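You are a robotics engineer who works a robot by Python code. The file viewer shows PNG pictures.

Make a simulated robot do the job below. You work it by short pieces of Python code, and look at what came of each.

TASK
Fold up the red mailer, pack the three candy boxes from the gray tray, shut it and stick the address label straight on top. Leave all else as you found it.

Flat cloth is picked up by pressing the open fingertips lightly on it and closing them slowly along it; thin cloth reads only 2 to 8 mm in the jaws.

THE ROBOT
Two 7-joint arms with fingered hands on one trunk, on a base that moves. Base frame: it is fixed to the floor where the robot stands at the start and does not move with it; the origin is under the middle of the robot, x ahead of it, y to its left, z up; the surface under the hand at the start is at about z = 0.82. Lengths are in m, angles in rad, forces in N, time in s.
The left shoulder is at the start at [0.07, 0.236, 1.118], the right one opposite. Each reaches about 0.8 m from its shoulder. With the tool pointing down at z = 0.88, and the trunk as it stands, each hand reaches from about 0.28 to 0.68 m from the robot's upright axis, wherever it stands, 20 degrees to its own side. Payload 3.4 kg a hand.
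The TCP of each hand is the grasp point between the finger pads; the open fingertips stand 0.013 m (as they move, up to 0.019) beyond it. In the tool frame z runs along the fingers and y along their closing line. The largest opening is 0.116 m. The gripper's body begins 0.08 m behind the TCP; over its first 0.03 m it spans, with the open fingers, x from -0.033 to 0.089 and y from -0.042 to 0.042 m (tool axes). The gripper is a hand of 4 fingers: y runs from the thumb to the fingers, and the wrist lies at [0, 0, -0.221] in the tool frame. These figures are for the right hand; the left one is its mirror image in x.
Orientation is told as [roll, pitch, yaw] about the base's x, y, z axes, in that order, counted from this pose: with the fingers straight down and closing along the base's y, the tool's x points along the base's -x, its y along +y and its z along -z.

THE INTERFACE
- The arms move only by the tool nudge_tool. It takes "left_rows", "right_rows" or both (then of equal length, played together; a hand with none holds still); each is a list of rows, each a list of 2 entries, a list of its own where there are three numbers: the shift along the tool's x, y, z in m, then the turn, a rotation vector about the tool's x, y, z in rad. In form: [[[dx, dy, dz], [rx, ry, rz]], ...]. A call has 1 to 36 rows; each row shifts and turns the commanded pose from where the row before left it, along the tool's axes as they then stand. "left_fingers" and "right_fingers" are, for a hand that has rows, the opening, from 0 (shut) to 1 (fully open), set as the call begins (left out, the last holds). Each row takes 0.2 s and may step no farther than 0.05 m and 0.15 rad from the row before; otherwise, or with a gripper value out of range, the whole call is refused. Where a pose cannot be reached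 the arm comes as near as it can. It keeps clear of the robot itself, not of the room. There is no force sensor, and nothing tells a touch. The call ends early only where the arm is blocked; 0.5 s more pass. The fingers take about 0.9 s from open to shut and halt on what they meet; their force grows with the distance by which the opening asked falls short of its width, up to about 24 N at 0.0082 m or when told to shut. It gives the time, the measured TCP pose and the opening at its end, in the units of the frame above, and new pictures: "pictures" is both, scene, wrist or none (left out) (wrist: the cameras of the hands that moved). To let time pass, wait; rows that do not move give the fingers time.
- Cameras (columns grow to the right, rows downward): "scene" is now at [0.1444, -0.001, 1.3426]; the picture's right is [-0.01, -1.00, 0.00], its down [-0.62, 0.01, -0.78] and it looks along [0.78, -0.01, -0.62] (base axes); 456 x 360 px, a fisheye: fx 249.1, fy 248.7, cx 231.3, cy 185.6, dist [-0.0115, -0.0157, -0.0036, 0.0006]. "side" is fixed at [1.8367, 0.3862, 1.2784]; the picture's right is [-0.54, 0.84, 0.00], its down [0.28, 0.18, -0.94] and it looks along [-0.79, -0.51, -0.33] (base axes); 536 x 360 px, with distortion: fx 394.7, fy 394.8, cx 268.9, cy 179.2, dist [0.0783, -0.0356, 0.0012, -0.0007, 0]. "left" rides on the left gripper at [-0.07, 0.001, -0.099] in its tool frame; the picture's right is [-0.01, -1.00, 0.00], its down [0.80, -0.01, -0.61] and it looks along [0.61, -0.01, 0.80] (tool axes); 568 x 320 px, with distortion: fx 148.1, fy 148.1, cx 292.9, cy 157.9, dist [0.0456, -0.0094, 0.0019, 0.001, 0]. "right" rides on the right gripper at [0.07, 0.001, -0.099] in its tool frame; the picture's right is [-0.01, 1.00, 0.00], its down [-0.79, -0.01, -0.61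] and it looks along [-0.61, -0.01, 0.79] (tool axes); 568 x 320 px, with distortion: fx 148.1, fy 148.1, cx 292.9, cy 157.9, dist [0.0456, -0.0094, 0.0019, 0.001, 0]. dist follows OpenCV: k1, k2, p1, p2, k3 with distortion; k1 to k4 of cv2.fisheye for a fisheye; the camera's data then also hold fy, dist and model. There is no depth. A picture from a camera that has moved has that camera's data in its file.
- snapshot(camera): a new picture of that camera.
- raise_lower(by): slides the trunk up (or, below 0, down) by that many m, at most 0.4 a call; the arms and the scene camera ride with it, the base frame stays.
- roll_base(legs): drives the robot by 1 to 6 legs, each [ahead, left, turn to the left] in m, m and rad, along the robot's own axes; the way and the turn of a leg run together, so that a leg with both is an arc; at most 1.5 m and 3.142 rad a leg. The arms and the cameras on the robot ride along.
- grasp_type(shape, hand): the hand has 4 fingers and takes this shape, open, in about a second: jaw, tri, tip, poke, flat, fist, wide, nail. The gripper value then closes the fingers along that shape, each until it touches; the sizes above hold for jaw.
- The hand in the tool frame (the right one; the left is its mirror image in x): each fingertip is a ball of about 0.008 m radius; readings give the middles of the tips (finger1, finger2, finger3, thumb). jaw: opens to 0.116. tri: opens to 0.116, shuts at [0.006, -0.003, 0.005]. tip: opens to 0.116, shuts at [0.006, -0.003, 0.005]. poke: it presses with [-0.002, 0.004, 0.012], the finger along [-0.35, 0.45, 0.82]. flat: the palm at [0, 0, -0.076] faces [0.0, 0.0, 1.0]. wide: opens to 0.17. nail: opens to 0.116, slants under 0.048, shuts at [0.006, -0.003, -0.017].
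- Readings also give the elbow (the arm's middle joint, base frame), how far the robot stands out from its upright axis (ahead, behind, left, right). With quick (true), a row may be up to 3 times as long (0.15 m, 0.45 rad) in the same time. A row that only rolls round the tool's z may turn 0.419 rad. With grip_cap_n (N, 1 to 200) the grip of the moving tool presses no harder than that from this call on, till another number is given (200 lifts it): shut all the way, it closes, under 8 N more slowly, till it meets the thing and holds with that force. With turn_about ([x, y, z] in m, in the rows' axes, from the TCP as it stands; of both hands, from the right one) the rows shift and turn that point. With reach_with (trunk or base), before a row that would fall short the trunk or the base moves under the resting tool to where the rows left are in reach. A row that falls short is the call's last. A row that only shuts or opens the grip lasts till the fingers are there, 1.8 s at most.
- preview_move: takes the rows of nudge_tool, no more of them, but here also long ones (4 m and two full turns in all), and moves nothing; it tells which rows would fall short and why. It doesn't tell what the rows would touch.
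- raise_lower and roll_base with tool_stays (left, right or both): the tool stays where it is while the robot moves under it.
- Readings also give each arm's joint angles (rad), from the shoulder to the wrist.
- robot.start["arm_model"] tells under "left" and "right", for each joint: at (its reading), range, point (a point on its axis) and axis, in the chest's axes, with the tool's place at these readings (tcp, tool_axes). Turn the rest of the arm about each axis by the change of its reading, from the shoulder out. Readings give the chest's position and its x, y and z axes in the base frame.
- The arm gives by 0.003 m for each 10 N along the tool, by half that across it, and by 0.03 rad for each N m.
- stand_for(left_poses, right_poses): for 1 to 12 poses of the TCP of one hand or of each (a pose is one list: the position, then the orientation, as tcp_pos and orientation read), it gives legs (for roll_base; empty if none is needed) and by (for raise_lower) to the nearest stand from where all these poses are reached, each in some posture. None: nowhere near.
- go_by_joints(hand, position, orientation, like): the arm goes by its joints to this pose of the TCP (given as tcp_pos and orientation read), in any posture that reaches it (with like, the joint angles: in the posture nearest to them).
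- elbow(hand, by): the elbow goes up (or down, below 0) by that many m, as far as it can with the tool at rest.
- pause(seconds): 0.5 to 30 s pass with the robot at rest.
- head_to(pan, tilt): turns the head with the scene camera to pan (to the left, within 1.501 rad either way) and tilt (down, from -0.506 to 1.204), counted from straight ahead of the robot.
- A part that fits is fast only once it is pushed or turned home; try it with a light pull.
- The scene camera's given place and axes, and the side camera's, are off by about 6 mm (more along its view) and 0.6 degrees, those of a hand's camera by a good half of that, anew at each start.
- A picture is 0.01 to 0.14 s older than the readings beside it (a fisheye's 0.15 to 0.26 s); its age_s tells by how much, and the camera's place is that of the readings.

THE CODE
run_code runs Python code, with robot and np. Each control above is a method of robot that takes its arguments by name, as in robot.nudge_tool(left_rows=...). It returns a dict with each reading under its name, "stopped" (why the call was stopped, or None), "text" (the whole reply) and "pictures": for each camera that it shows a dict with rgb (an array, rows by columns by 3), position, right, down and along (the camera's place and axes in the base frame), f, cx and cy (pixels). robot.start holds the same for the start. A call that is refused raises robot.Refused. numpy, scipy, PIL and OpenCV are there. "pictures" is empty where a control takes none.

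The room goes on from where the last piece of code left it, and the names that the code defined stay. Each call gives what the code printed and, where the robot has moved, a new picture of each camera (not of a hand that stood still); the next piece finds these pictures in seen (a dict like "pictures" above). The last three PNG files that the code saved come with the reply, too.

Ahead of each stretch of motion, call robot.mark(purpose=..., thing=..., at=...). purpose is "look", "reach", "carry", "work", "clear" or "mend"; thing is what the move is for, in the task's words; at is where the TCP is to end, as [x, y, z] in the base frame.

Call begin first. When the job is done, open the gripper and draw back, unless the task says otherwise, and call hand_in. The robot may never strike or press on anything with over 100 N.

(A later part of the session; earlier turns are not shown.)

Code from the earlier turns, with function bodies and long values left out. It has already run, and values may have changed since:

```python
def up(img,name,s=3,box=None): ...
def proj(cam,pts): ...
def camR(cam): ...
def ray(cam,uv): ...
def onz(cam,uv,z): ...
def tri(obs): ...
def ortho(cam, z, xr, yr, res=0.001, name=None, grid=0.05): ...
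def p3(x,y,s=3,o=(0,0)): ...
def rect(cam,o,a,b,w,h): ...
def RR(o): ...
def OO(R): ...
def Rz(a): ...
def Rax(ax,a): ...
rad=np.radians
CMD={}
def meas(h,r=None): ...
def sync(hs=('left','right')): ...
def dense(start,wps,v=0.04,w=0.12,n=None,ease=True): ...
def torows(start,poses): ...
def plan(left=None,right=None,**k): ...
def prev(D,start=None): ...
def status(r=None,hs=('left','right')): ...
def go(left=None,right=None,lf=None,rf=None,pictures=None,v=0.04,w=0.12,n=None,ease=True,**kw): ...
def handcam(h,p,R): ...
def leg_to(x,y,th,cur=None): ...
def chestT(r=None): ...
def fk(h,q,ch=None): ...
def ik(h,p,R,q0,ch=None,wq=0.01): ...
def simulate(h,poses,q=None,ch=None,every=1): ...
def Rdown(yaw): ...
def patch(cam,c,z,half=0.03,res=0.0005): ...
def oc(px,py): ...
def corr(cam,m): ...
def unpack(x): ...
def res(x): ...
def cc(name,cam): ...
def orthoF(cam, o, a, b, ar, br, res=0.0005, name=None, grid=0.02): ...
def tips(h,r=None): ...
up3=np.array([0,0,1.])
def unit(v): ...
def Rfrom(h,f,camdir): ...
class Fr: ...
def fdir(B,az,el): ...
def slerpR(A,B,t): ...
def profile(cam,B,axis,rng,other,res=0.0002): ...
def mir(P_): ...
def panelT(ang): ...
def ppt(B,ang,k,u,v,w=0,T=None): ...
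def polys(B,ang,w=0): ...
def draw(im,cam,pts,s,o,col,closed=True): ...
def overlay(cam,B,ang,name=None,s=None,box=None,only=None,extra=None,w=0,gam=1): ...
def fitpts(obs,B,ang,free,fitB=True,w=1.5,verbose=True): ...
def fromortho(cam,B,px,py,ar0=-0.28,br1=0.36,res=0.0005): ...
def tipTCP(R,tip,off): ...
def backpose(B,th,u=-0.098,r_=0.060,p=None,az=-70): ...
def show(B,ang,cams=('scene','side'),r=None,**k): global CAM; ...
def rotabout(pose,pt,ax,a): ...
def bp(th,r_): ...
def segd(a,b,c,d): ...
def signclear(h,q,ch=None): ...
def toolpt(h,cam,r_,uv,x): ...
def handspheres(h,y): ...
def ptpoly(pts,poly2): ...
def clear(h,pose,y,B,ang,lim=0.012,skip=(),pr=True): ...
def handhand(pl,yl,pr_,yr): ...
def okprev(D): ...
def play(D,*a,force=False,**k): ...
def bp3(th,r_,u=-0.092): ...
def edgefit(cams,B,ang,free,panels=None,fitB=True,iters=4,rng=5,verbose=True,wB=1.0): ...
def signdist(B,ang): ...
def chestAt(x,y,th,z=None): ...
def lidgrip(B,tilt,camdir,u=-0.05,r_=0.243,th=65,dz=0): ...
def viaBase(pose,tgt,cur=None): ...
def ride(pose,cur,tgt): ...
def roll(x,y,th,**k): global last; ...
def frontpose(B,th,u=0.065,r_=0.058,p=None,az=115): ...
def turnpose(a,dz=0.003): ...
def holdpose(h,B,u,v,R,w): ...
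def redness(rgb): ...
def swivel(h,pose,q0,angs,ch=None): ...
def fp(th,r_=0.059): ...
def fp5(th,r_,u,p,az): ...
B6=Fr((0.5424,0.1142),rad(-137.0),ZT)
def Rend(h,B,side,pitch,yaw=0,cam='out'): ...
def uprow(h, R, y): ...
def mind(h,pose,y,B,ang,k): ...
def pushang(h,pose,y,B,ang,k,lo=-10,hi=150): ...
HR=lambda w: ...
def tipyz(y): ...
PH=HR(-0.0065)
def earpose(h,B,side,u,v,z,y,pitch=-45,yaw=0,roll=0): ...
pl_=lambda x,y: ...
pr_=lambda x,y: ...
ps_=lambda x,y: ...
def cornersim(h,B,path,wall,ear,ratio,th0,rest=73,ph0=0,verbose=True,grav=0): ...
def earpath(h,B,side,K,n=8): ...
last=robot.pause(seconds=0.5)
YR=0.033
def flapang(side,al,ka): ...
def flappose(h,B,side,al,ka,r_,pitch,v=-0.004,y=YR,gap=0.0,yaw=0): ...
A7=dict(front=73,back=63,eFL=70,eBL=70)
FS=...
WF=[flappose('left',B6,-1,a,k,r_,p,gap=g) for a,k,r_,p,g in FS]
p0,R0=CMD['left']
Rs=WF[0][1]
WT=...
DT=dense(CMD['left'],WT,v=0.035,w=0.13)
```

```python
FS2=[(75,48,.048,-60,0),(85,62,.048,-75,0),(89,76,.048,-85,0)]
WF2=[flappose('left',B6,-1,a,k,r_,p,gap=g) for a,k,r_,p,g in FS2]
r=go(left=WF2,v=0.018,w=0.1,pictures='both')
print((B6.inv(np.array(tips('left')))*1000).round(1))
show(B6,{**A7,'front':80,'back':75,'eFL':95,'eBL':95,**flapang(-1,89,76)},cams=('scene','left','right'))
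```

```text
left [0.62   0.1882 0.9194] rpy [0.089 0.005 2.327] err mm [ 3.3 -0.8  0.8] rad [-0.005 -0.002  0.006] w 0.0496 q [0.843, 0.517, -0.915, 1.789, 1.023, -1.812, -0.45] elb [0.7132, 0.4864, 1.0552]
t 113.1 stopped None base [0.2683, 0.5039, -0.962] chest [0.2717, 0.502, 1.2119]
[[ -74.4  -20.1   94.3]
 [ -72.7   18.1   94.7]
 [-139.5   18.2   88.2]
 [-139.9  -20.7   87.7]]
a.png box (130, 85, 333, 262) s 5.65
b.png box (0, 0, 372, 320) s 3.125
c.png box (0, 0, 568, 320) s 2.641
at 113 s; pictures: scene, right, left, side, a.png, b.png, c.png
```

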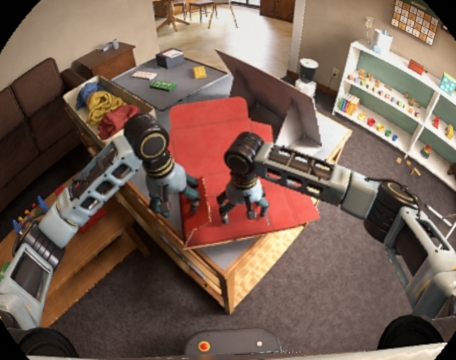

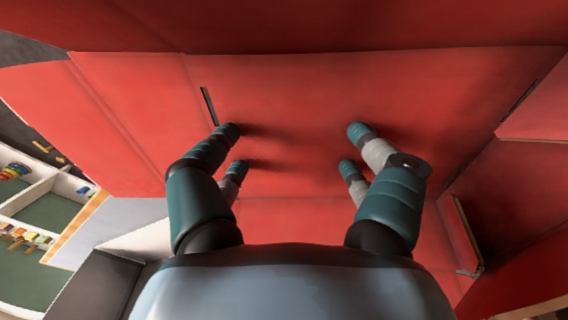

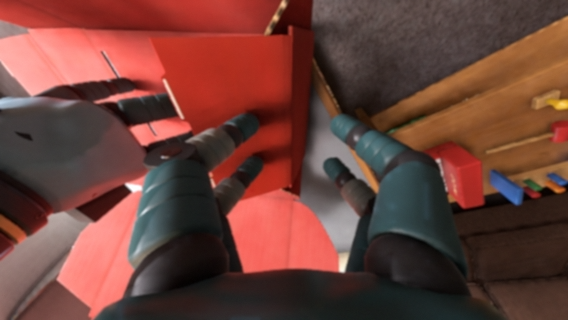

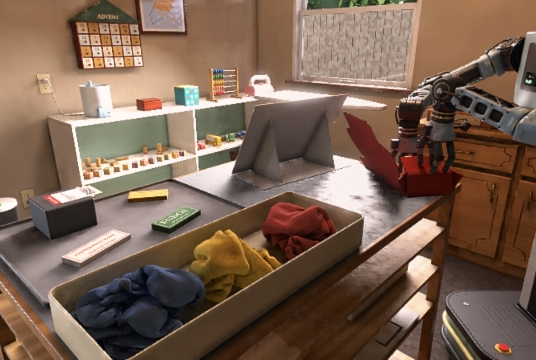

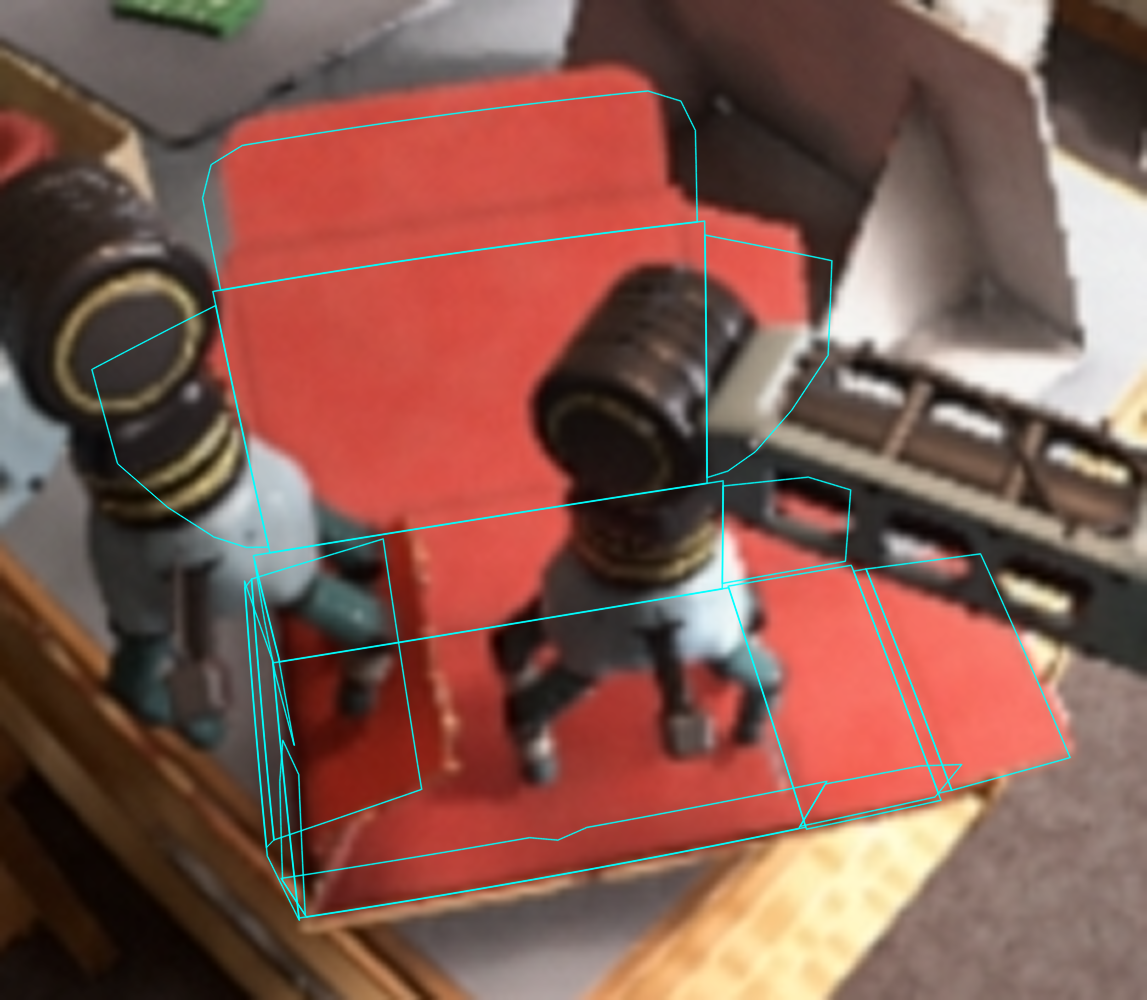

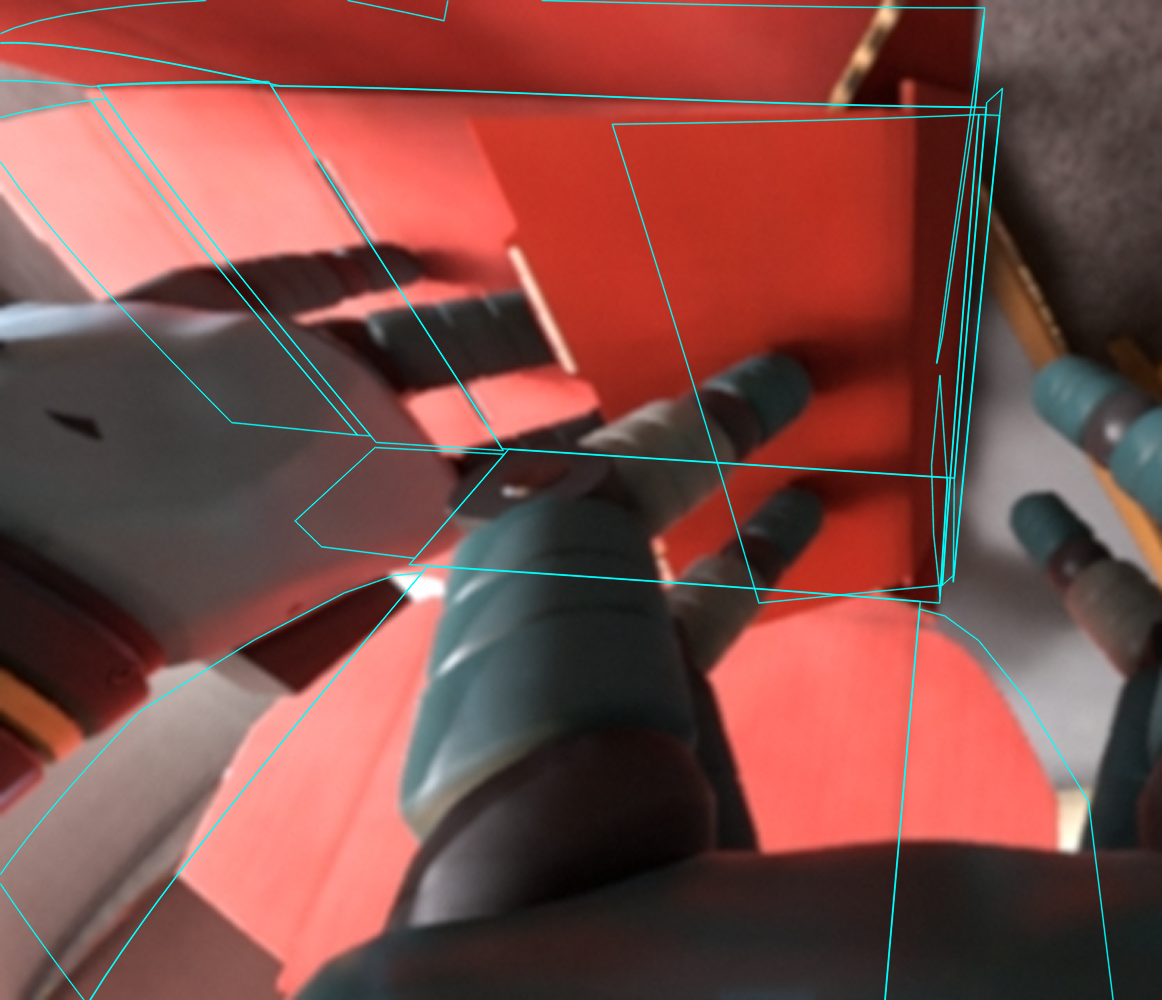

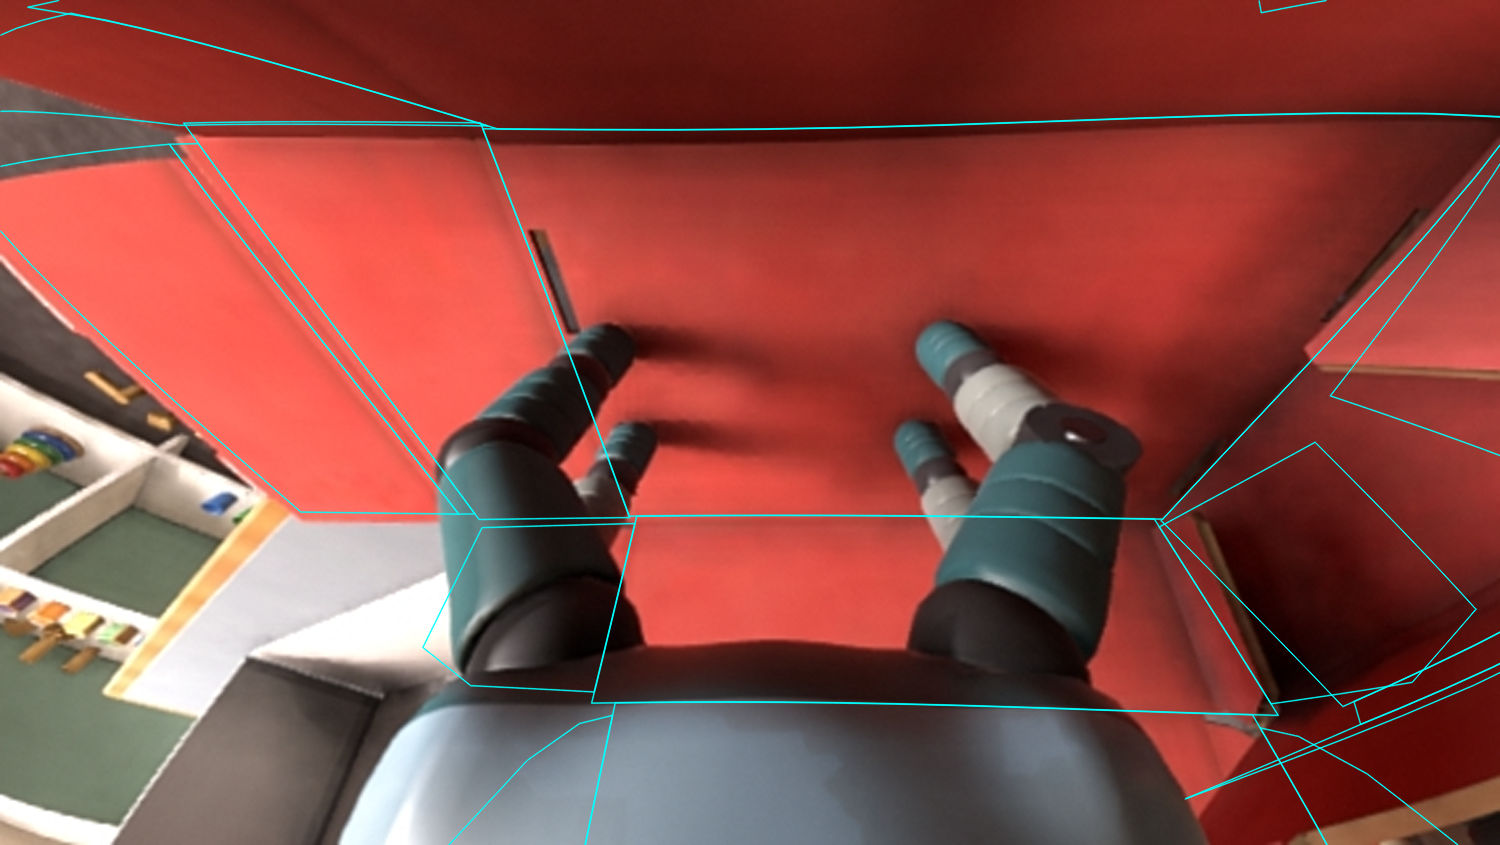

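```python
L=CAM['left']; Rr=CAM['right']; S=CAM['scene']
pl_=lambda x,y:p3(x,y,3.125,(0,0)); pr_=lambda x,y:p3(x,y,2.641,(0,0)); ps_=lambda x,y:p3(x,y,5.65,(130,85))
obs=[(L,'iL',(-261,-65.5,-1.5),pl_(470,120)),(L,'iL',(-194.6,-68.5,-1.5),pl_(905,117)),(L,'oL',(-187.5,-72.5,0),pl_(907,82)),(L,'oL',(-187.5,72.5,0),pl_(905,582)),(L,'iL',(-264.5,-53,-1.5),pl_(513,250)),(L,'iL',(-264.5,-23,-1.5),pl_(572,372)),
 (S,'iL',(-261,65.5,0),ps_(407,520)),(S,'iL',(-261,-65.5,0),ps_(458,785)),(Rr,'eFL',(-183.5,-76,0),pr_(1312,362)),(Rr,'eBL',(-183.5,76,0),pr_(1200,518)),(Rr,'eBL',(-183.5,122,0),pr_(1275,690)),
 (S,'front',(-115.6,-140,0),ps_(305,928)),(Rr,'back',(-115.6,136.5,0),pr_(1210,715))]
_,A8=fitpts(obs,B6,{'front':62,'back':58,'eFL':115,'eBL':115,'oL':103,'sL':22,'iL':22},['front','back','eFL','eBL','oL','sL','iL'],fitB=False)
for nm,fn in (('right','a.png'),('left','b.png')): overlay(CAM[nm],B6,A8,fn)
for k,q in (('eFL',(-183.5,-122)),('eFL',(-160,-134)),('eFL',(-115.6,-136.5)),('eBL',(-183.5,122)),('eBL',(-160,134)),('oL',(-187.5,0)),('iL',(-194.6,0)),('iL',(-261,0))):
    print(k,q,(B6.inv(ppt(B6,A8,k,*q))*1000).round(1))
print(mind('left',meas('left'),YR,B6,A8,'iL'))
up(robot.snapshot(camera='side')['pictures']['side']['rgb'],'c.png',10,(380,120,480,215))
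```

```text
c [0.5424 0.1142 0.8235] a -137.0 {'front': np.float64(62.1), 'back': np.float64(58.0), 'eFL': np.float64(125.5), 'eBL': np.float64(122.5), 'oL': np.float64(105.1), 'sL': np.float64(6.6), 'iL': np.float64(39.2)} res [[4.5, -0.2], [-3.8, -1.4], [0.1, 1.8], [0.1, -2.8], [-3.7, -10.6], [3.2, 4.7], [-0.5, -0.8], [-2.1, -3.0], [0.1, -0.1], [0.8, -2.0], [-0.9, 1.2], [-2.9, 0.2], [2.3, -7.2]]
a.png box (0, 0, 568, 320) s 2.641
b.png box (0, 0, 355, 320) s 3.125
eFL (-183.5, -122) [-76.2 -46.3  69.1]
eFL (-160, -134) [-89.8 -68.8  70.7]
eFL (-115.6, -136.5) [-115.6 -101.9   56. ]
eBL (-183.5, 122) [-79.1  49.6  71.7]
eBL (-160, 134) [-91.7  72.8  71.4]
oL (-187.5, 0) [-101.3    0.    64.5]
iL (-194.6, 0) [-98.7   0.   71.1]
iL (-261, 0) [-40.7   0.  103.4]
(np.float64(-0.0007867021989971146), 'tipc+', array([-0.22780472, -0.0200023 , -0.0087133 ]))
at 113 s; pictures: a.png, b.png, c.png
```

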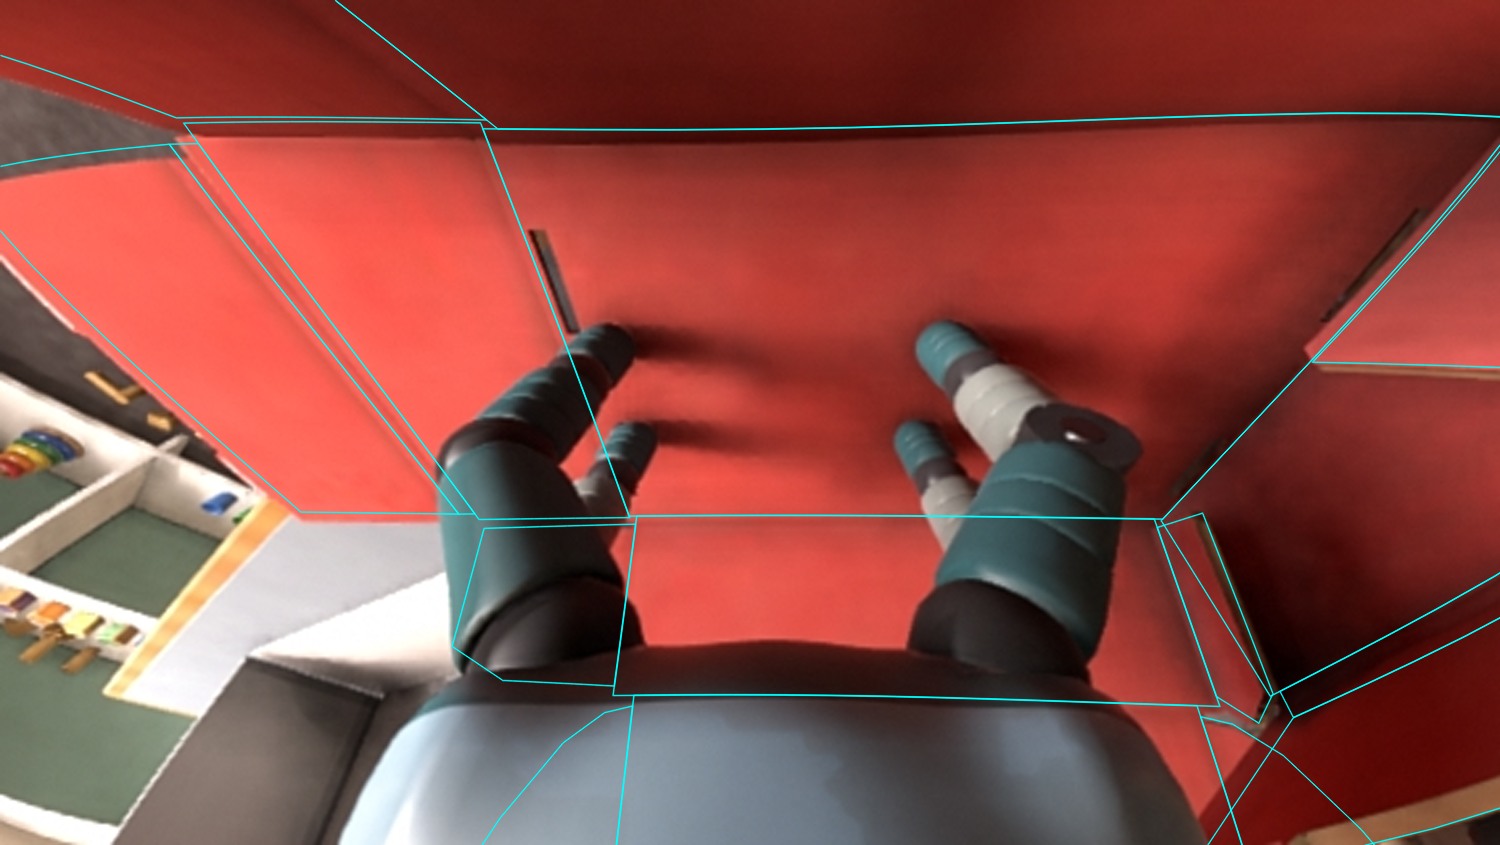

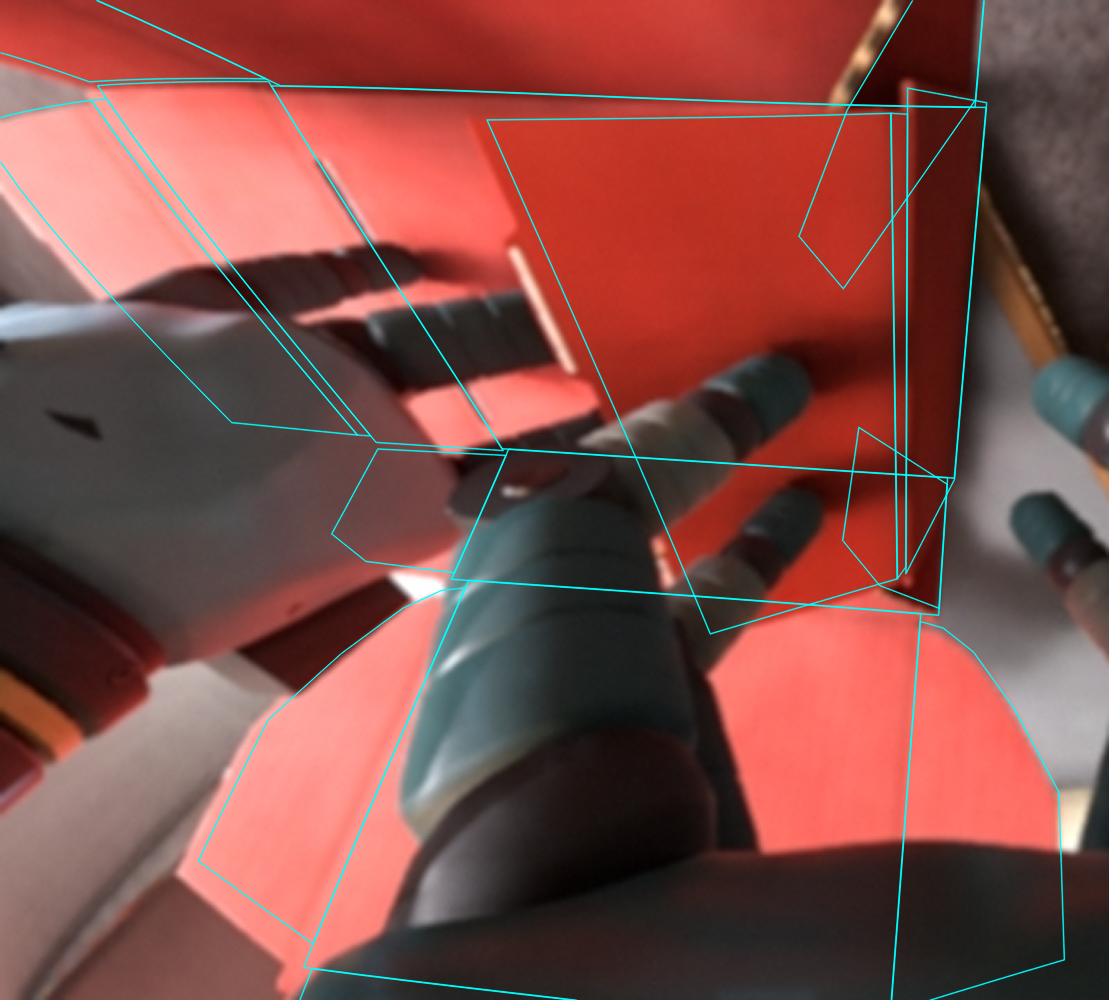

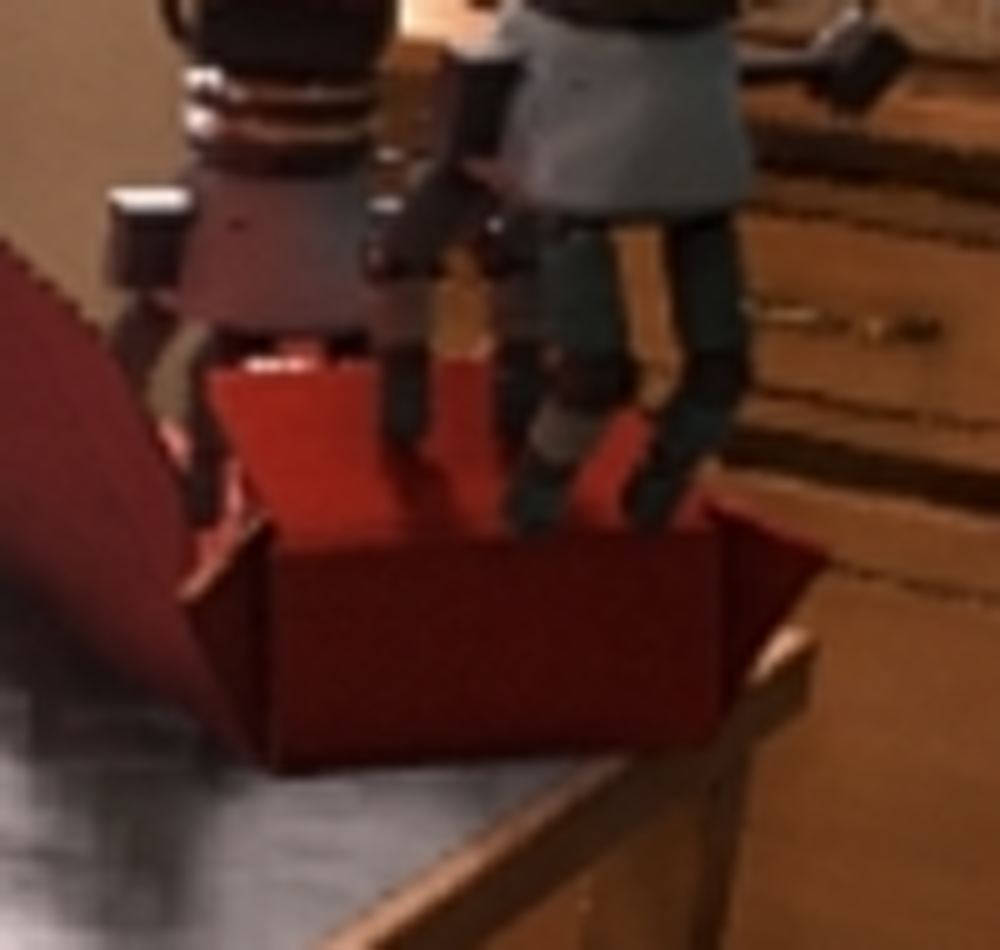

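```python
FS3=[(101,60,.034,-87,0),(96,75,.034,-89,0),(91,89,.034,-90,0)]
WF3=[flappose('left',B6,-1,a,k,r_,p,gap=g) for a,k,r_,p,g in FS3]
print((B6.inv(CMD['left'][0])*1000).round(1),[(B6.inv(P[0])*1000).round(1) for P in WF3])
r=go(left=WF3,v=0.006,w=0.1,pictures='both')
print((B6.inv(np.array(tips('left')))*1000).round(1))
show(B6,{**A7,'front':80,'back':78,'eFL':95,'eBL':95,**flapang(-1,91,89)},cams=('scene','left','right'))
```

```text
[-105.3   -4.    95.1] [array([-105.5,   -4. ,   93.2]), array([-108. ,   -4. ,   89.7]), array([-111.8,   -4. ,   85.2])]
left [0.6231 0.1902 0.9107] rpy [0.009 0.008 2.325] err mm [ 1.6 -3.2  2. ] rad [-0.012  0.001  0.004] w 0.0497 q [0.906, 0.517, -1.012, 1.761, 1.026, -1.82, -0.417] elb [0.7162, 0.4779, 1.0658]
t 114.7 stopped None base [0.2683, 0.5039, -0.964] chest [0.2705, 0.5021, 1.2097]
[[ -75.8  -18.9   84.5]
 [ -79.2   18.8   83.3]
 [-143.6   18.9   82.2]
 [-144.1  -20.    81.5]]
a.png box (130, 87, 333, 262) s 5.714
b.png box (0, 0, 382, 320) s 3.125
c.png box (0, 0, 568, 320) s 2.641
at 115 s; pictures: scene, left, side, a.png, b.png, c.png
```

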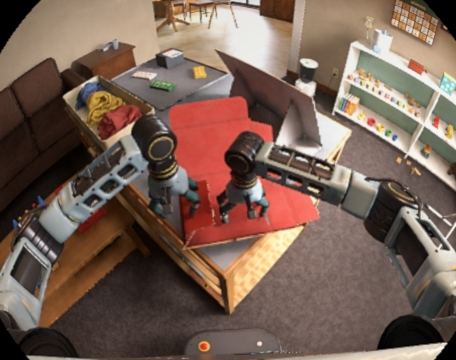

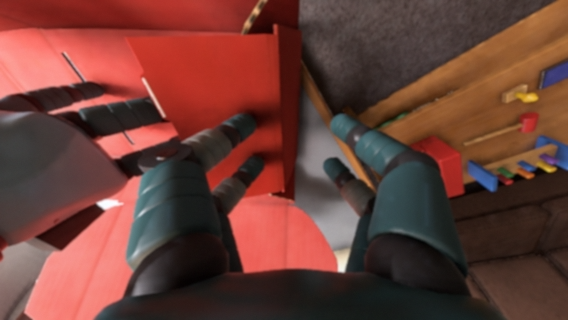

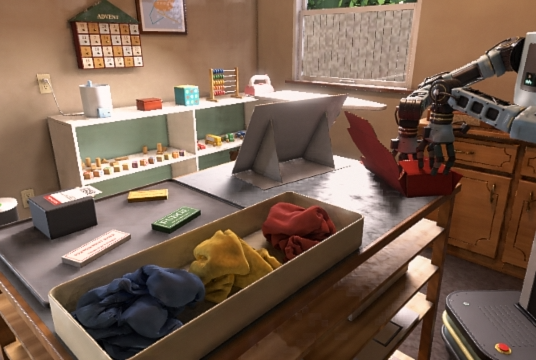

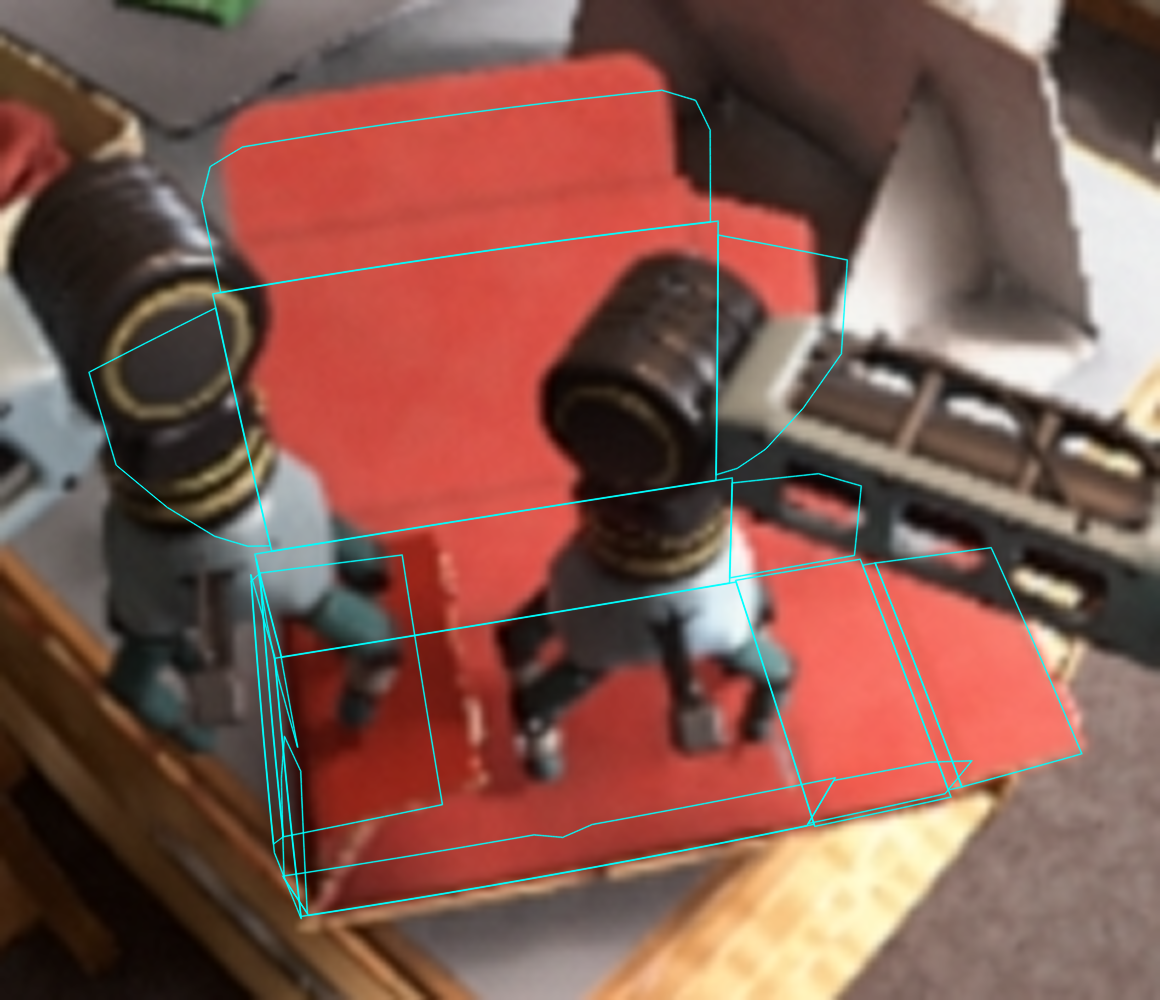

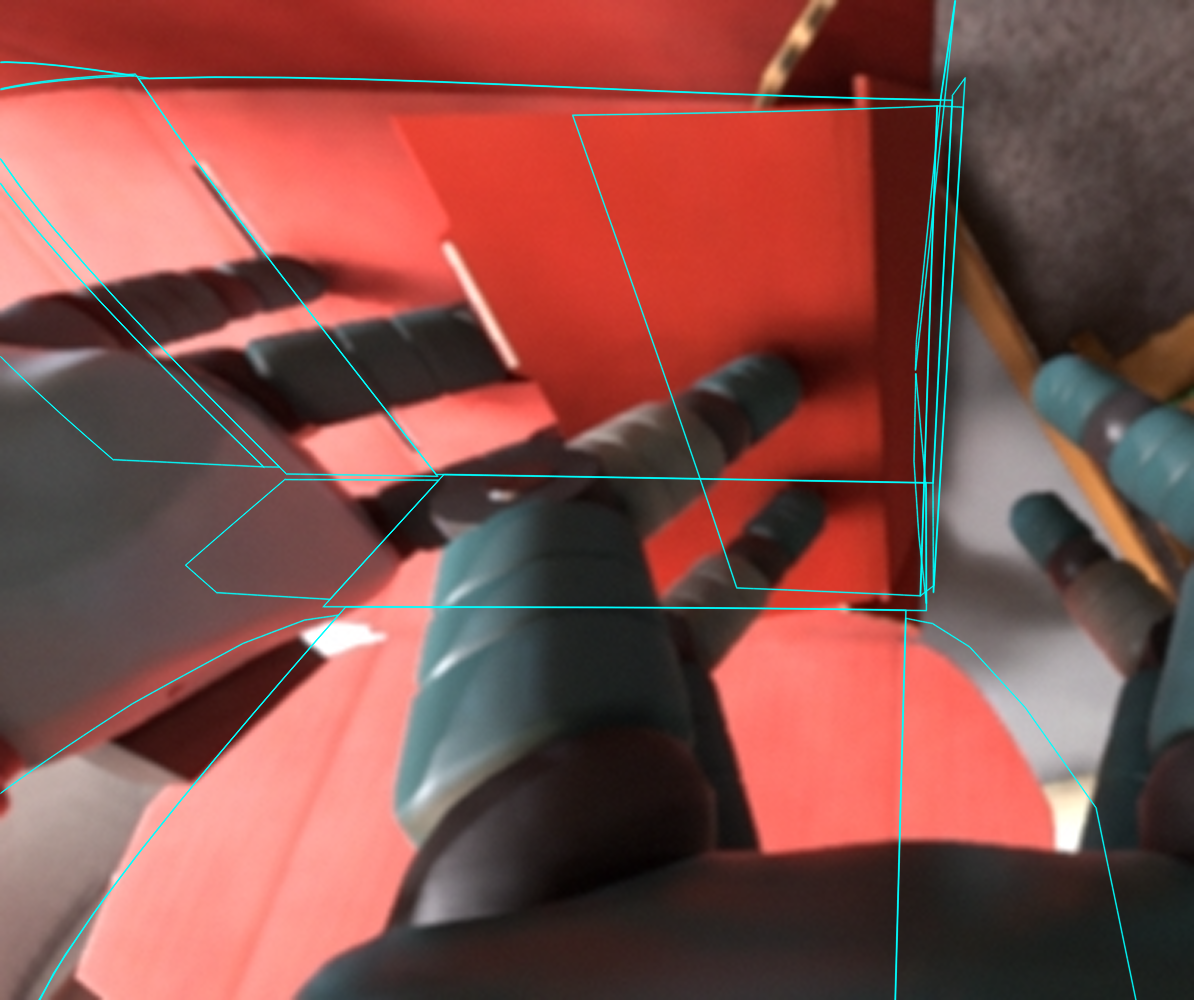

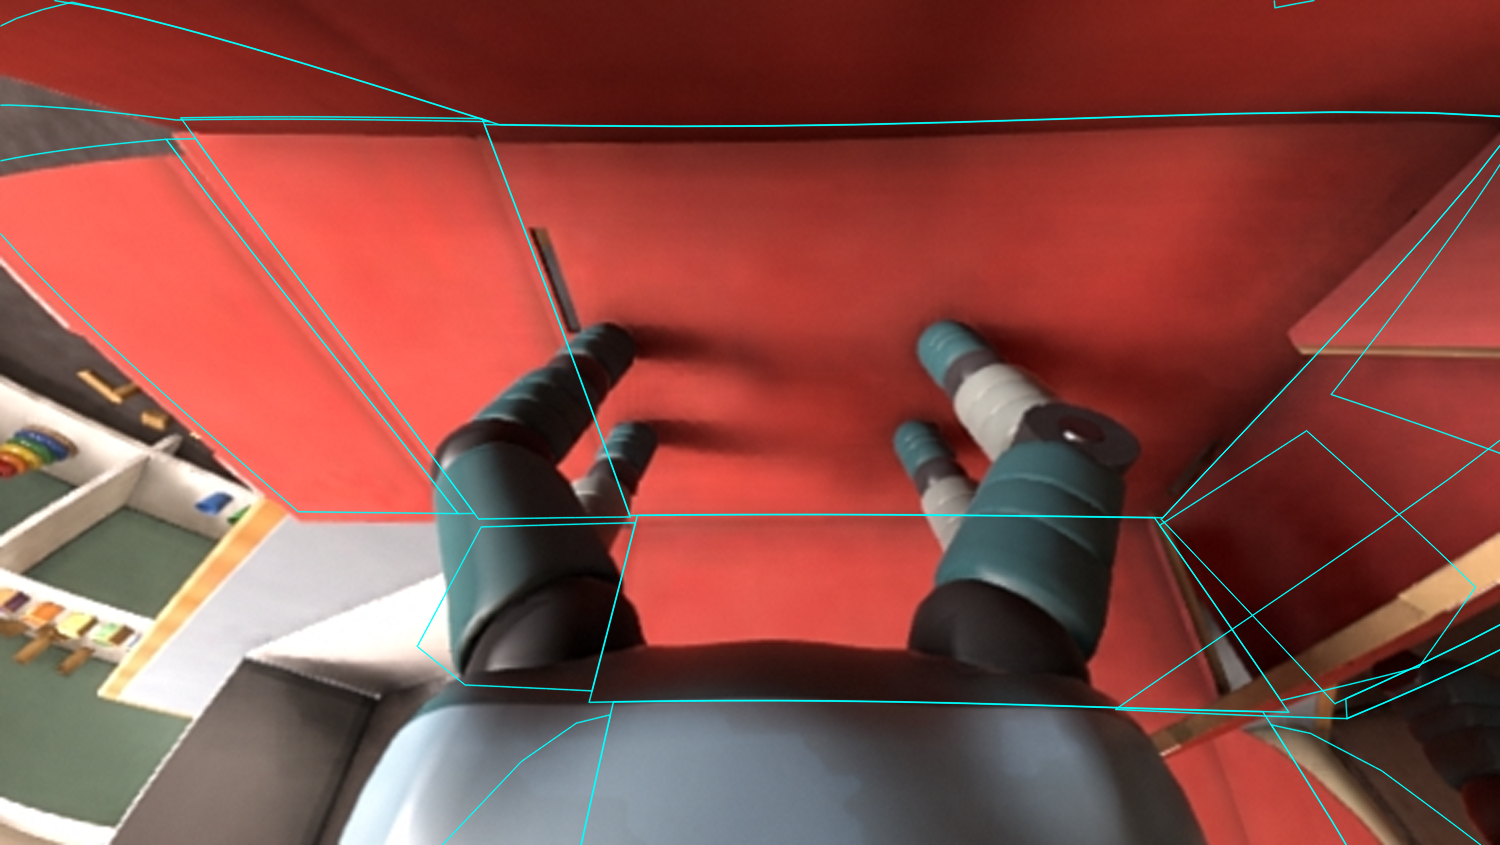

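```python
RV=WF3[-1][1]
def vp(B,u,z,v=-0.004,R=None): return (B.p(u,v,z+0.005),RV if R is None else R)   # z: height of the tip centres
YR2=0.040
W=[vp(B6,-0.104,0.084),vp(B6,-0.097,0.083),vp(B6,-0.097,0.076)]
r=go(left=W,lf=(2*YR2-0.016)/0.17,v=0.004,pictures='both')
print((B6.inv(np.array(tips('left')))*1000).round(1))
show(B6,{**A7,'front':80,'back':78,'eFL':95,'eBL':95,**flapang(-1,91,89)},cams=('scene','left','right'))
```

```text
left [0.6122 0.1813 0.9051] rpy [0.003 0.01  2.325] err mm [ 1.6 -2.   0.6] rad [-0.009 -0.005  0.004] w 0.0647 q [0.949, 0.489, -1.082, 1.726, 1.038, -1.784, -0.384] elb [0.7145, 0.4678, 1.0718]
t 116.7 stopped None base [0.2683, 0.5039, -0.964] chest [0.2717, 0.5021, 1.213]
[[ -53.7  -19.9   77.3]
 [ -56.6   17.5   77.2]
 [-136.5   17.3   77.8]
 [-136.3  -20.7   75.8]]
a.png box (130, 87, 333, 262) s 5.714
b.png box (0, 0, 403, 320) s 3.125
c.png box (0, 0, 568, 320) s 2.641
at 117 s; pictures: scene, left, side, a.png, b.png, c.png
```

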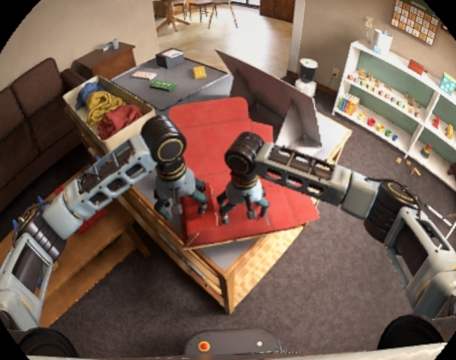

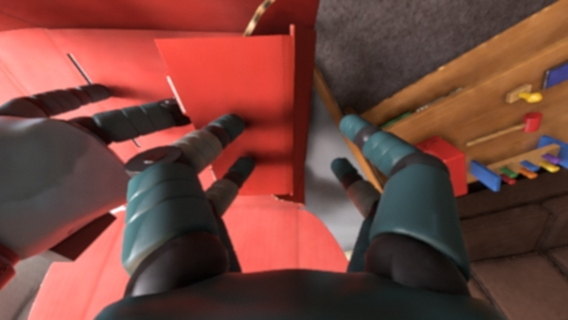

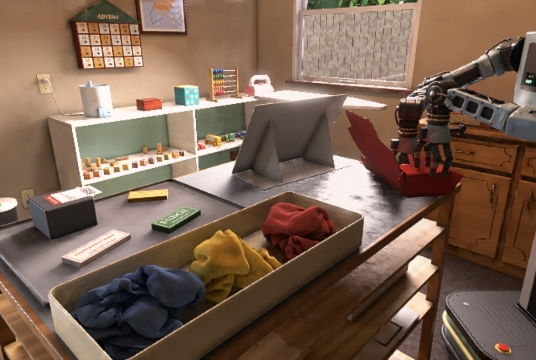

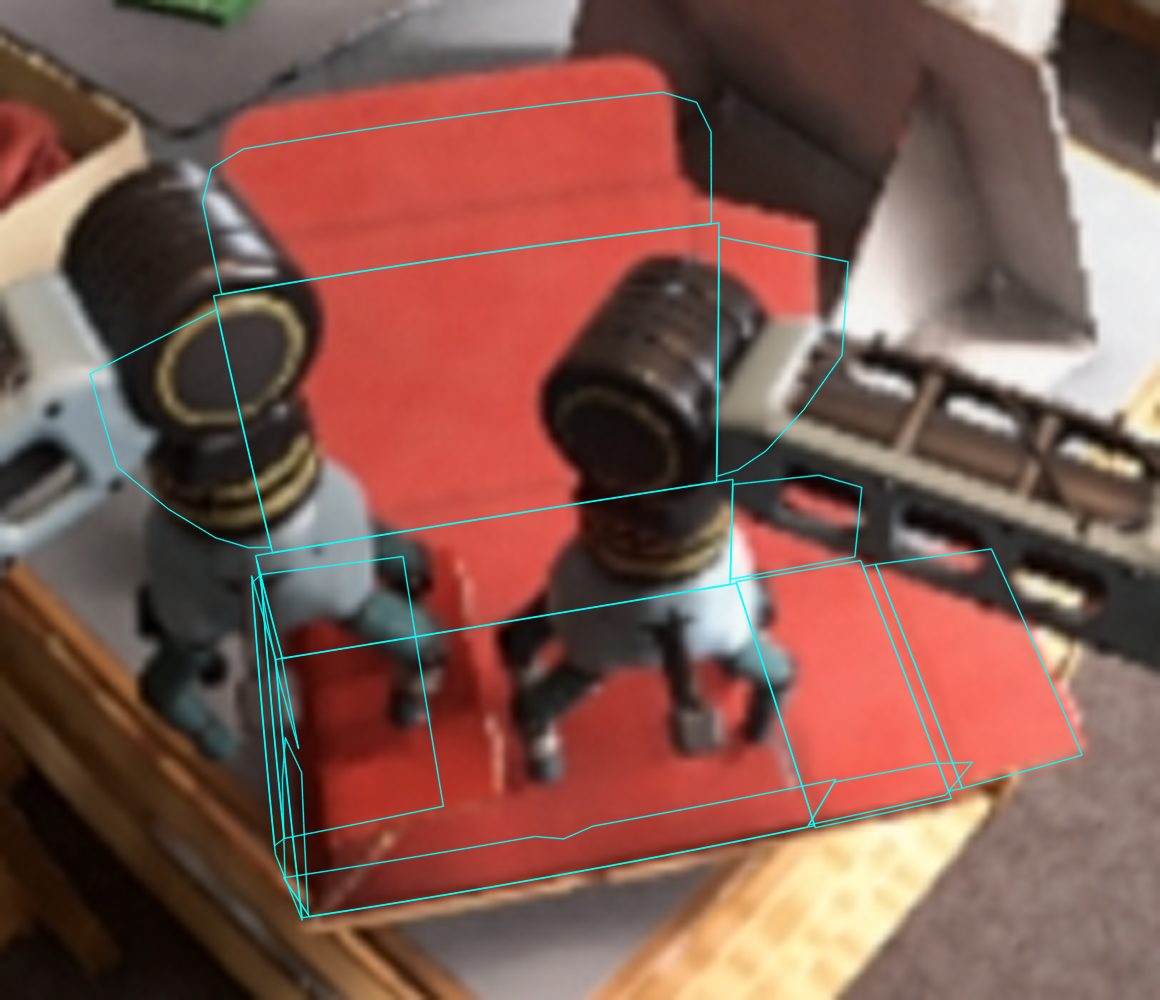

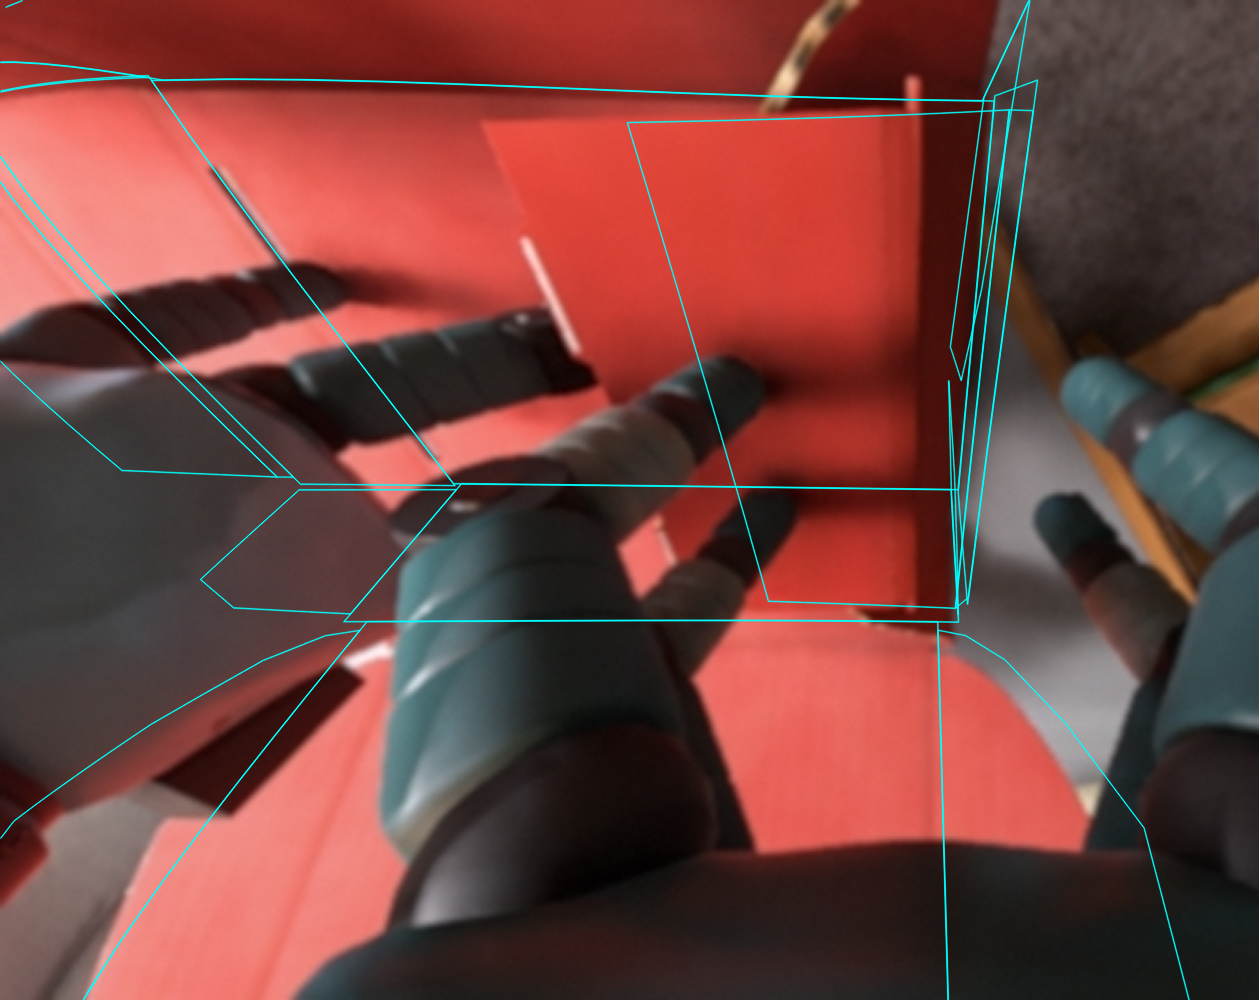

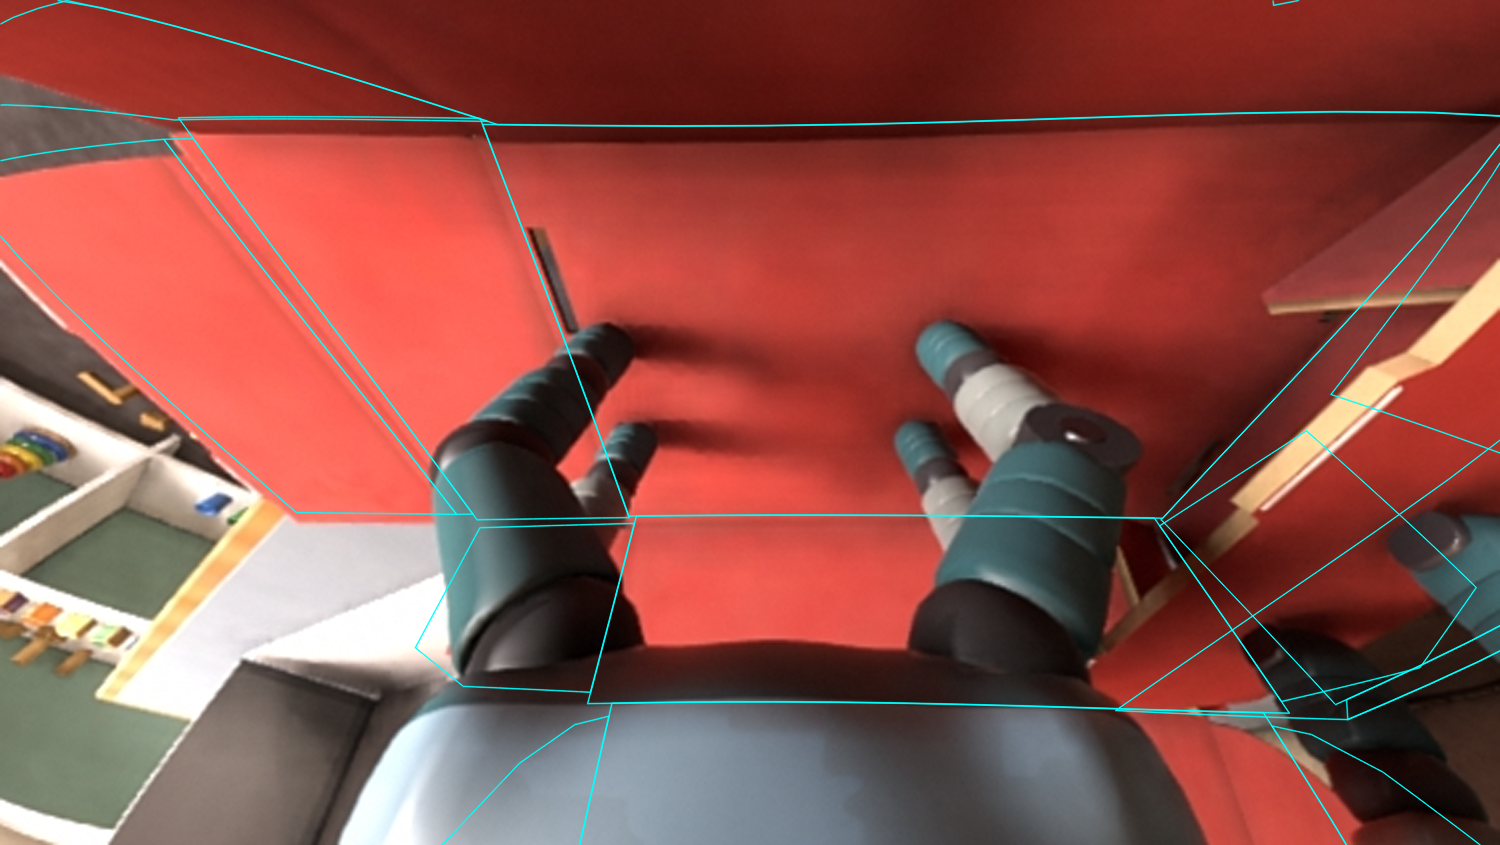

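```python
W=[vp(B6,-0.100,0.071),vp(B6,-0.107,0.066)]
r=go(left=W,v=0.004,pictures='both')
print((B6.inv(np.array(tips('left')))*1000).round(1))
show(B6,{**A7,'front':80,'back':78,'eFL':95,'eBL':95,**flapang(-1,91,100)},cams=('scene','left','right'))
```

```text
left [0.6168 0.1849 0.8998] rpy [0.024 0.009 2.324] err mm [-1.1 -5.2  5.3] rad [-0.023  0.011  0.003] w 0.0656 q [0.927, 0.522, -1.072, 1.74, 1.042, -1.752, -0.403] elb [0.7158, 0.4755, 1.069]
t 118.4 stopped None base [0.2683, 0.5039, -0.964] chest [0.2694, 0.5028, 1.2127]
[[ -59.5  -19.4   73. ]
 [ -59.7   17.8   72. ]
 [-142.2   17.9   71.6]
 [-142.   -20.1   69.7]]
a.png box (129, 87, 333, 262) s 5.714
b.png box (0, 0, 399, 320) s 3.125
c.png box (0, 0, 568, 320) s 2.641
at 118 s; pictures: scene, left, side, a.png, b.png, c.png
```

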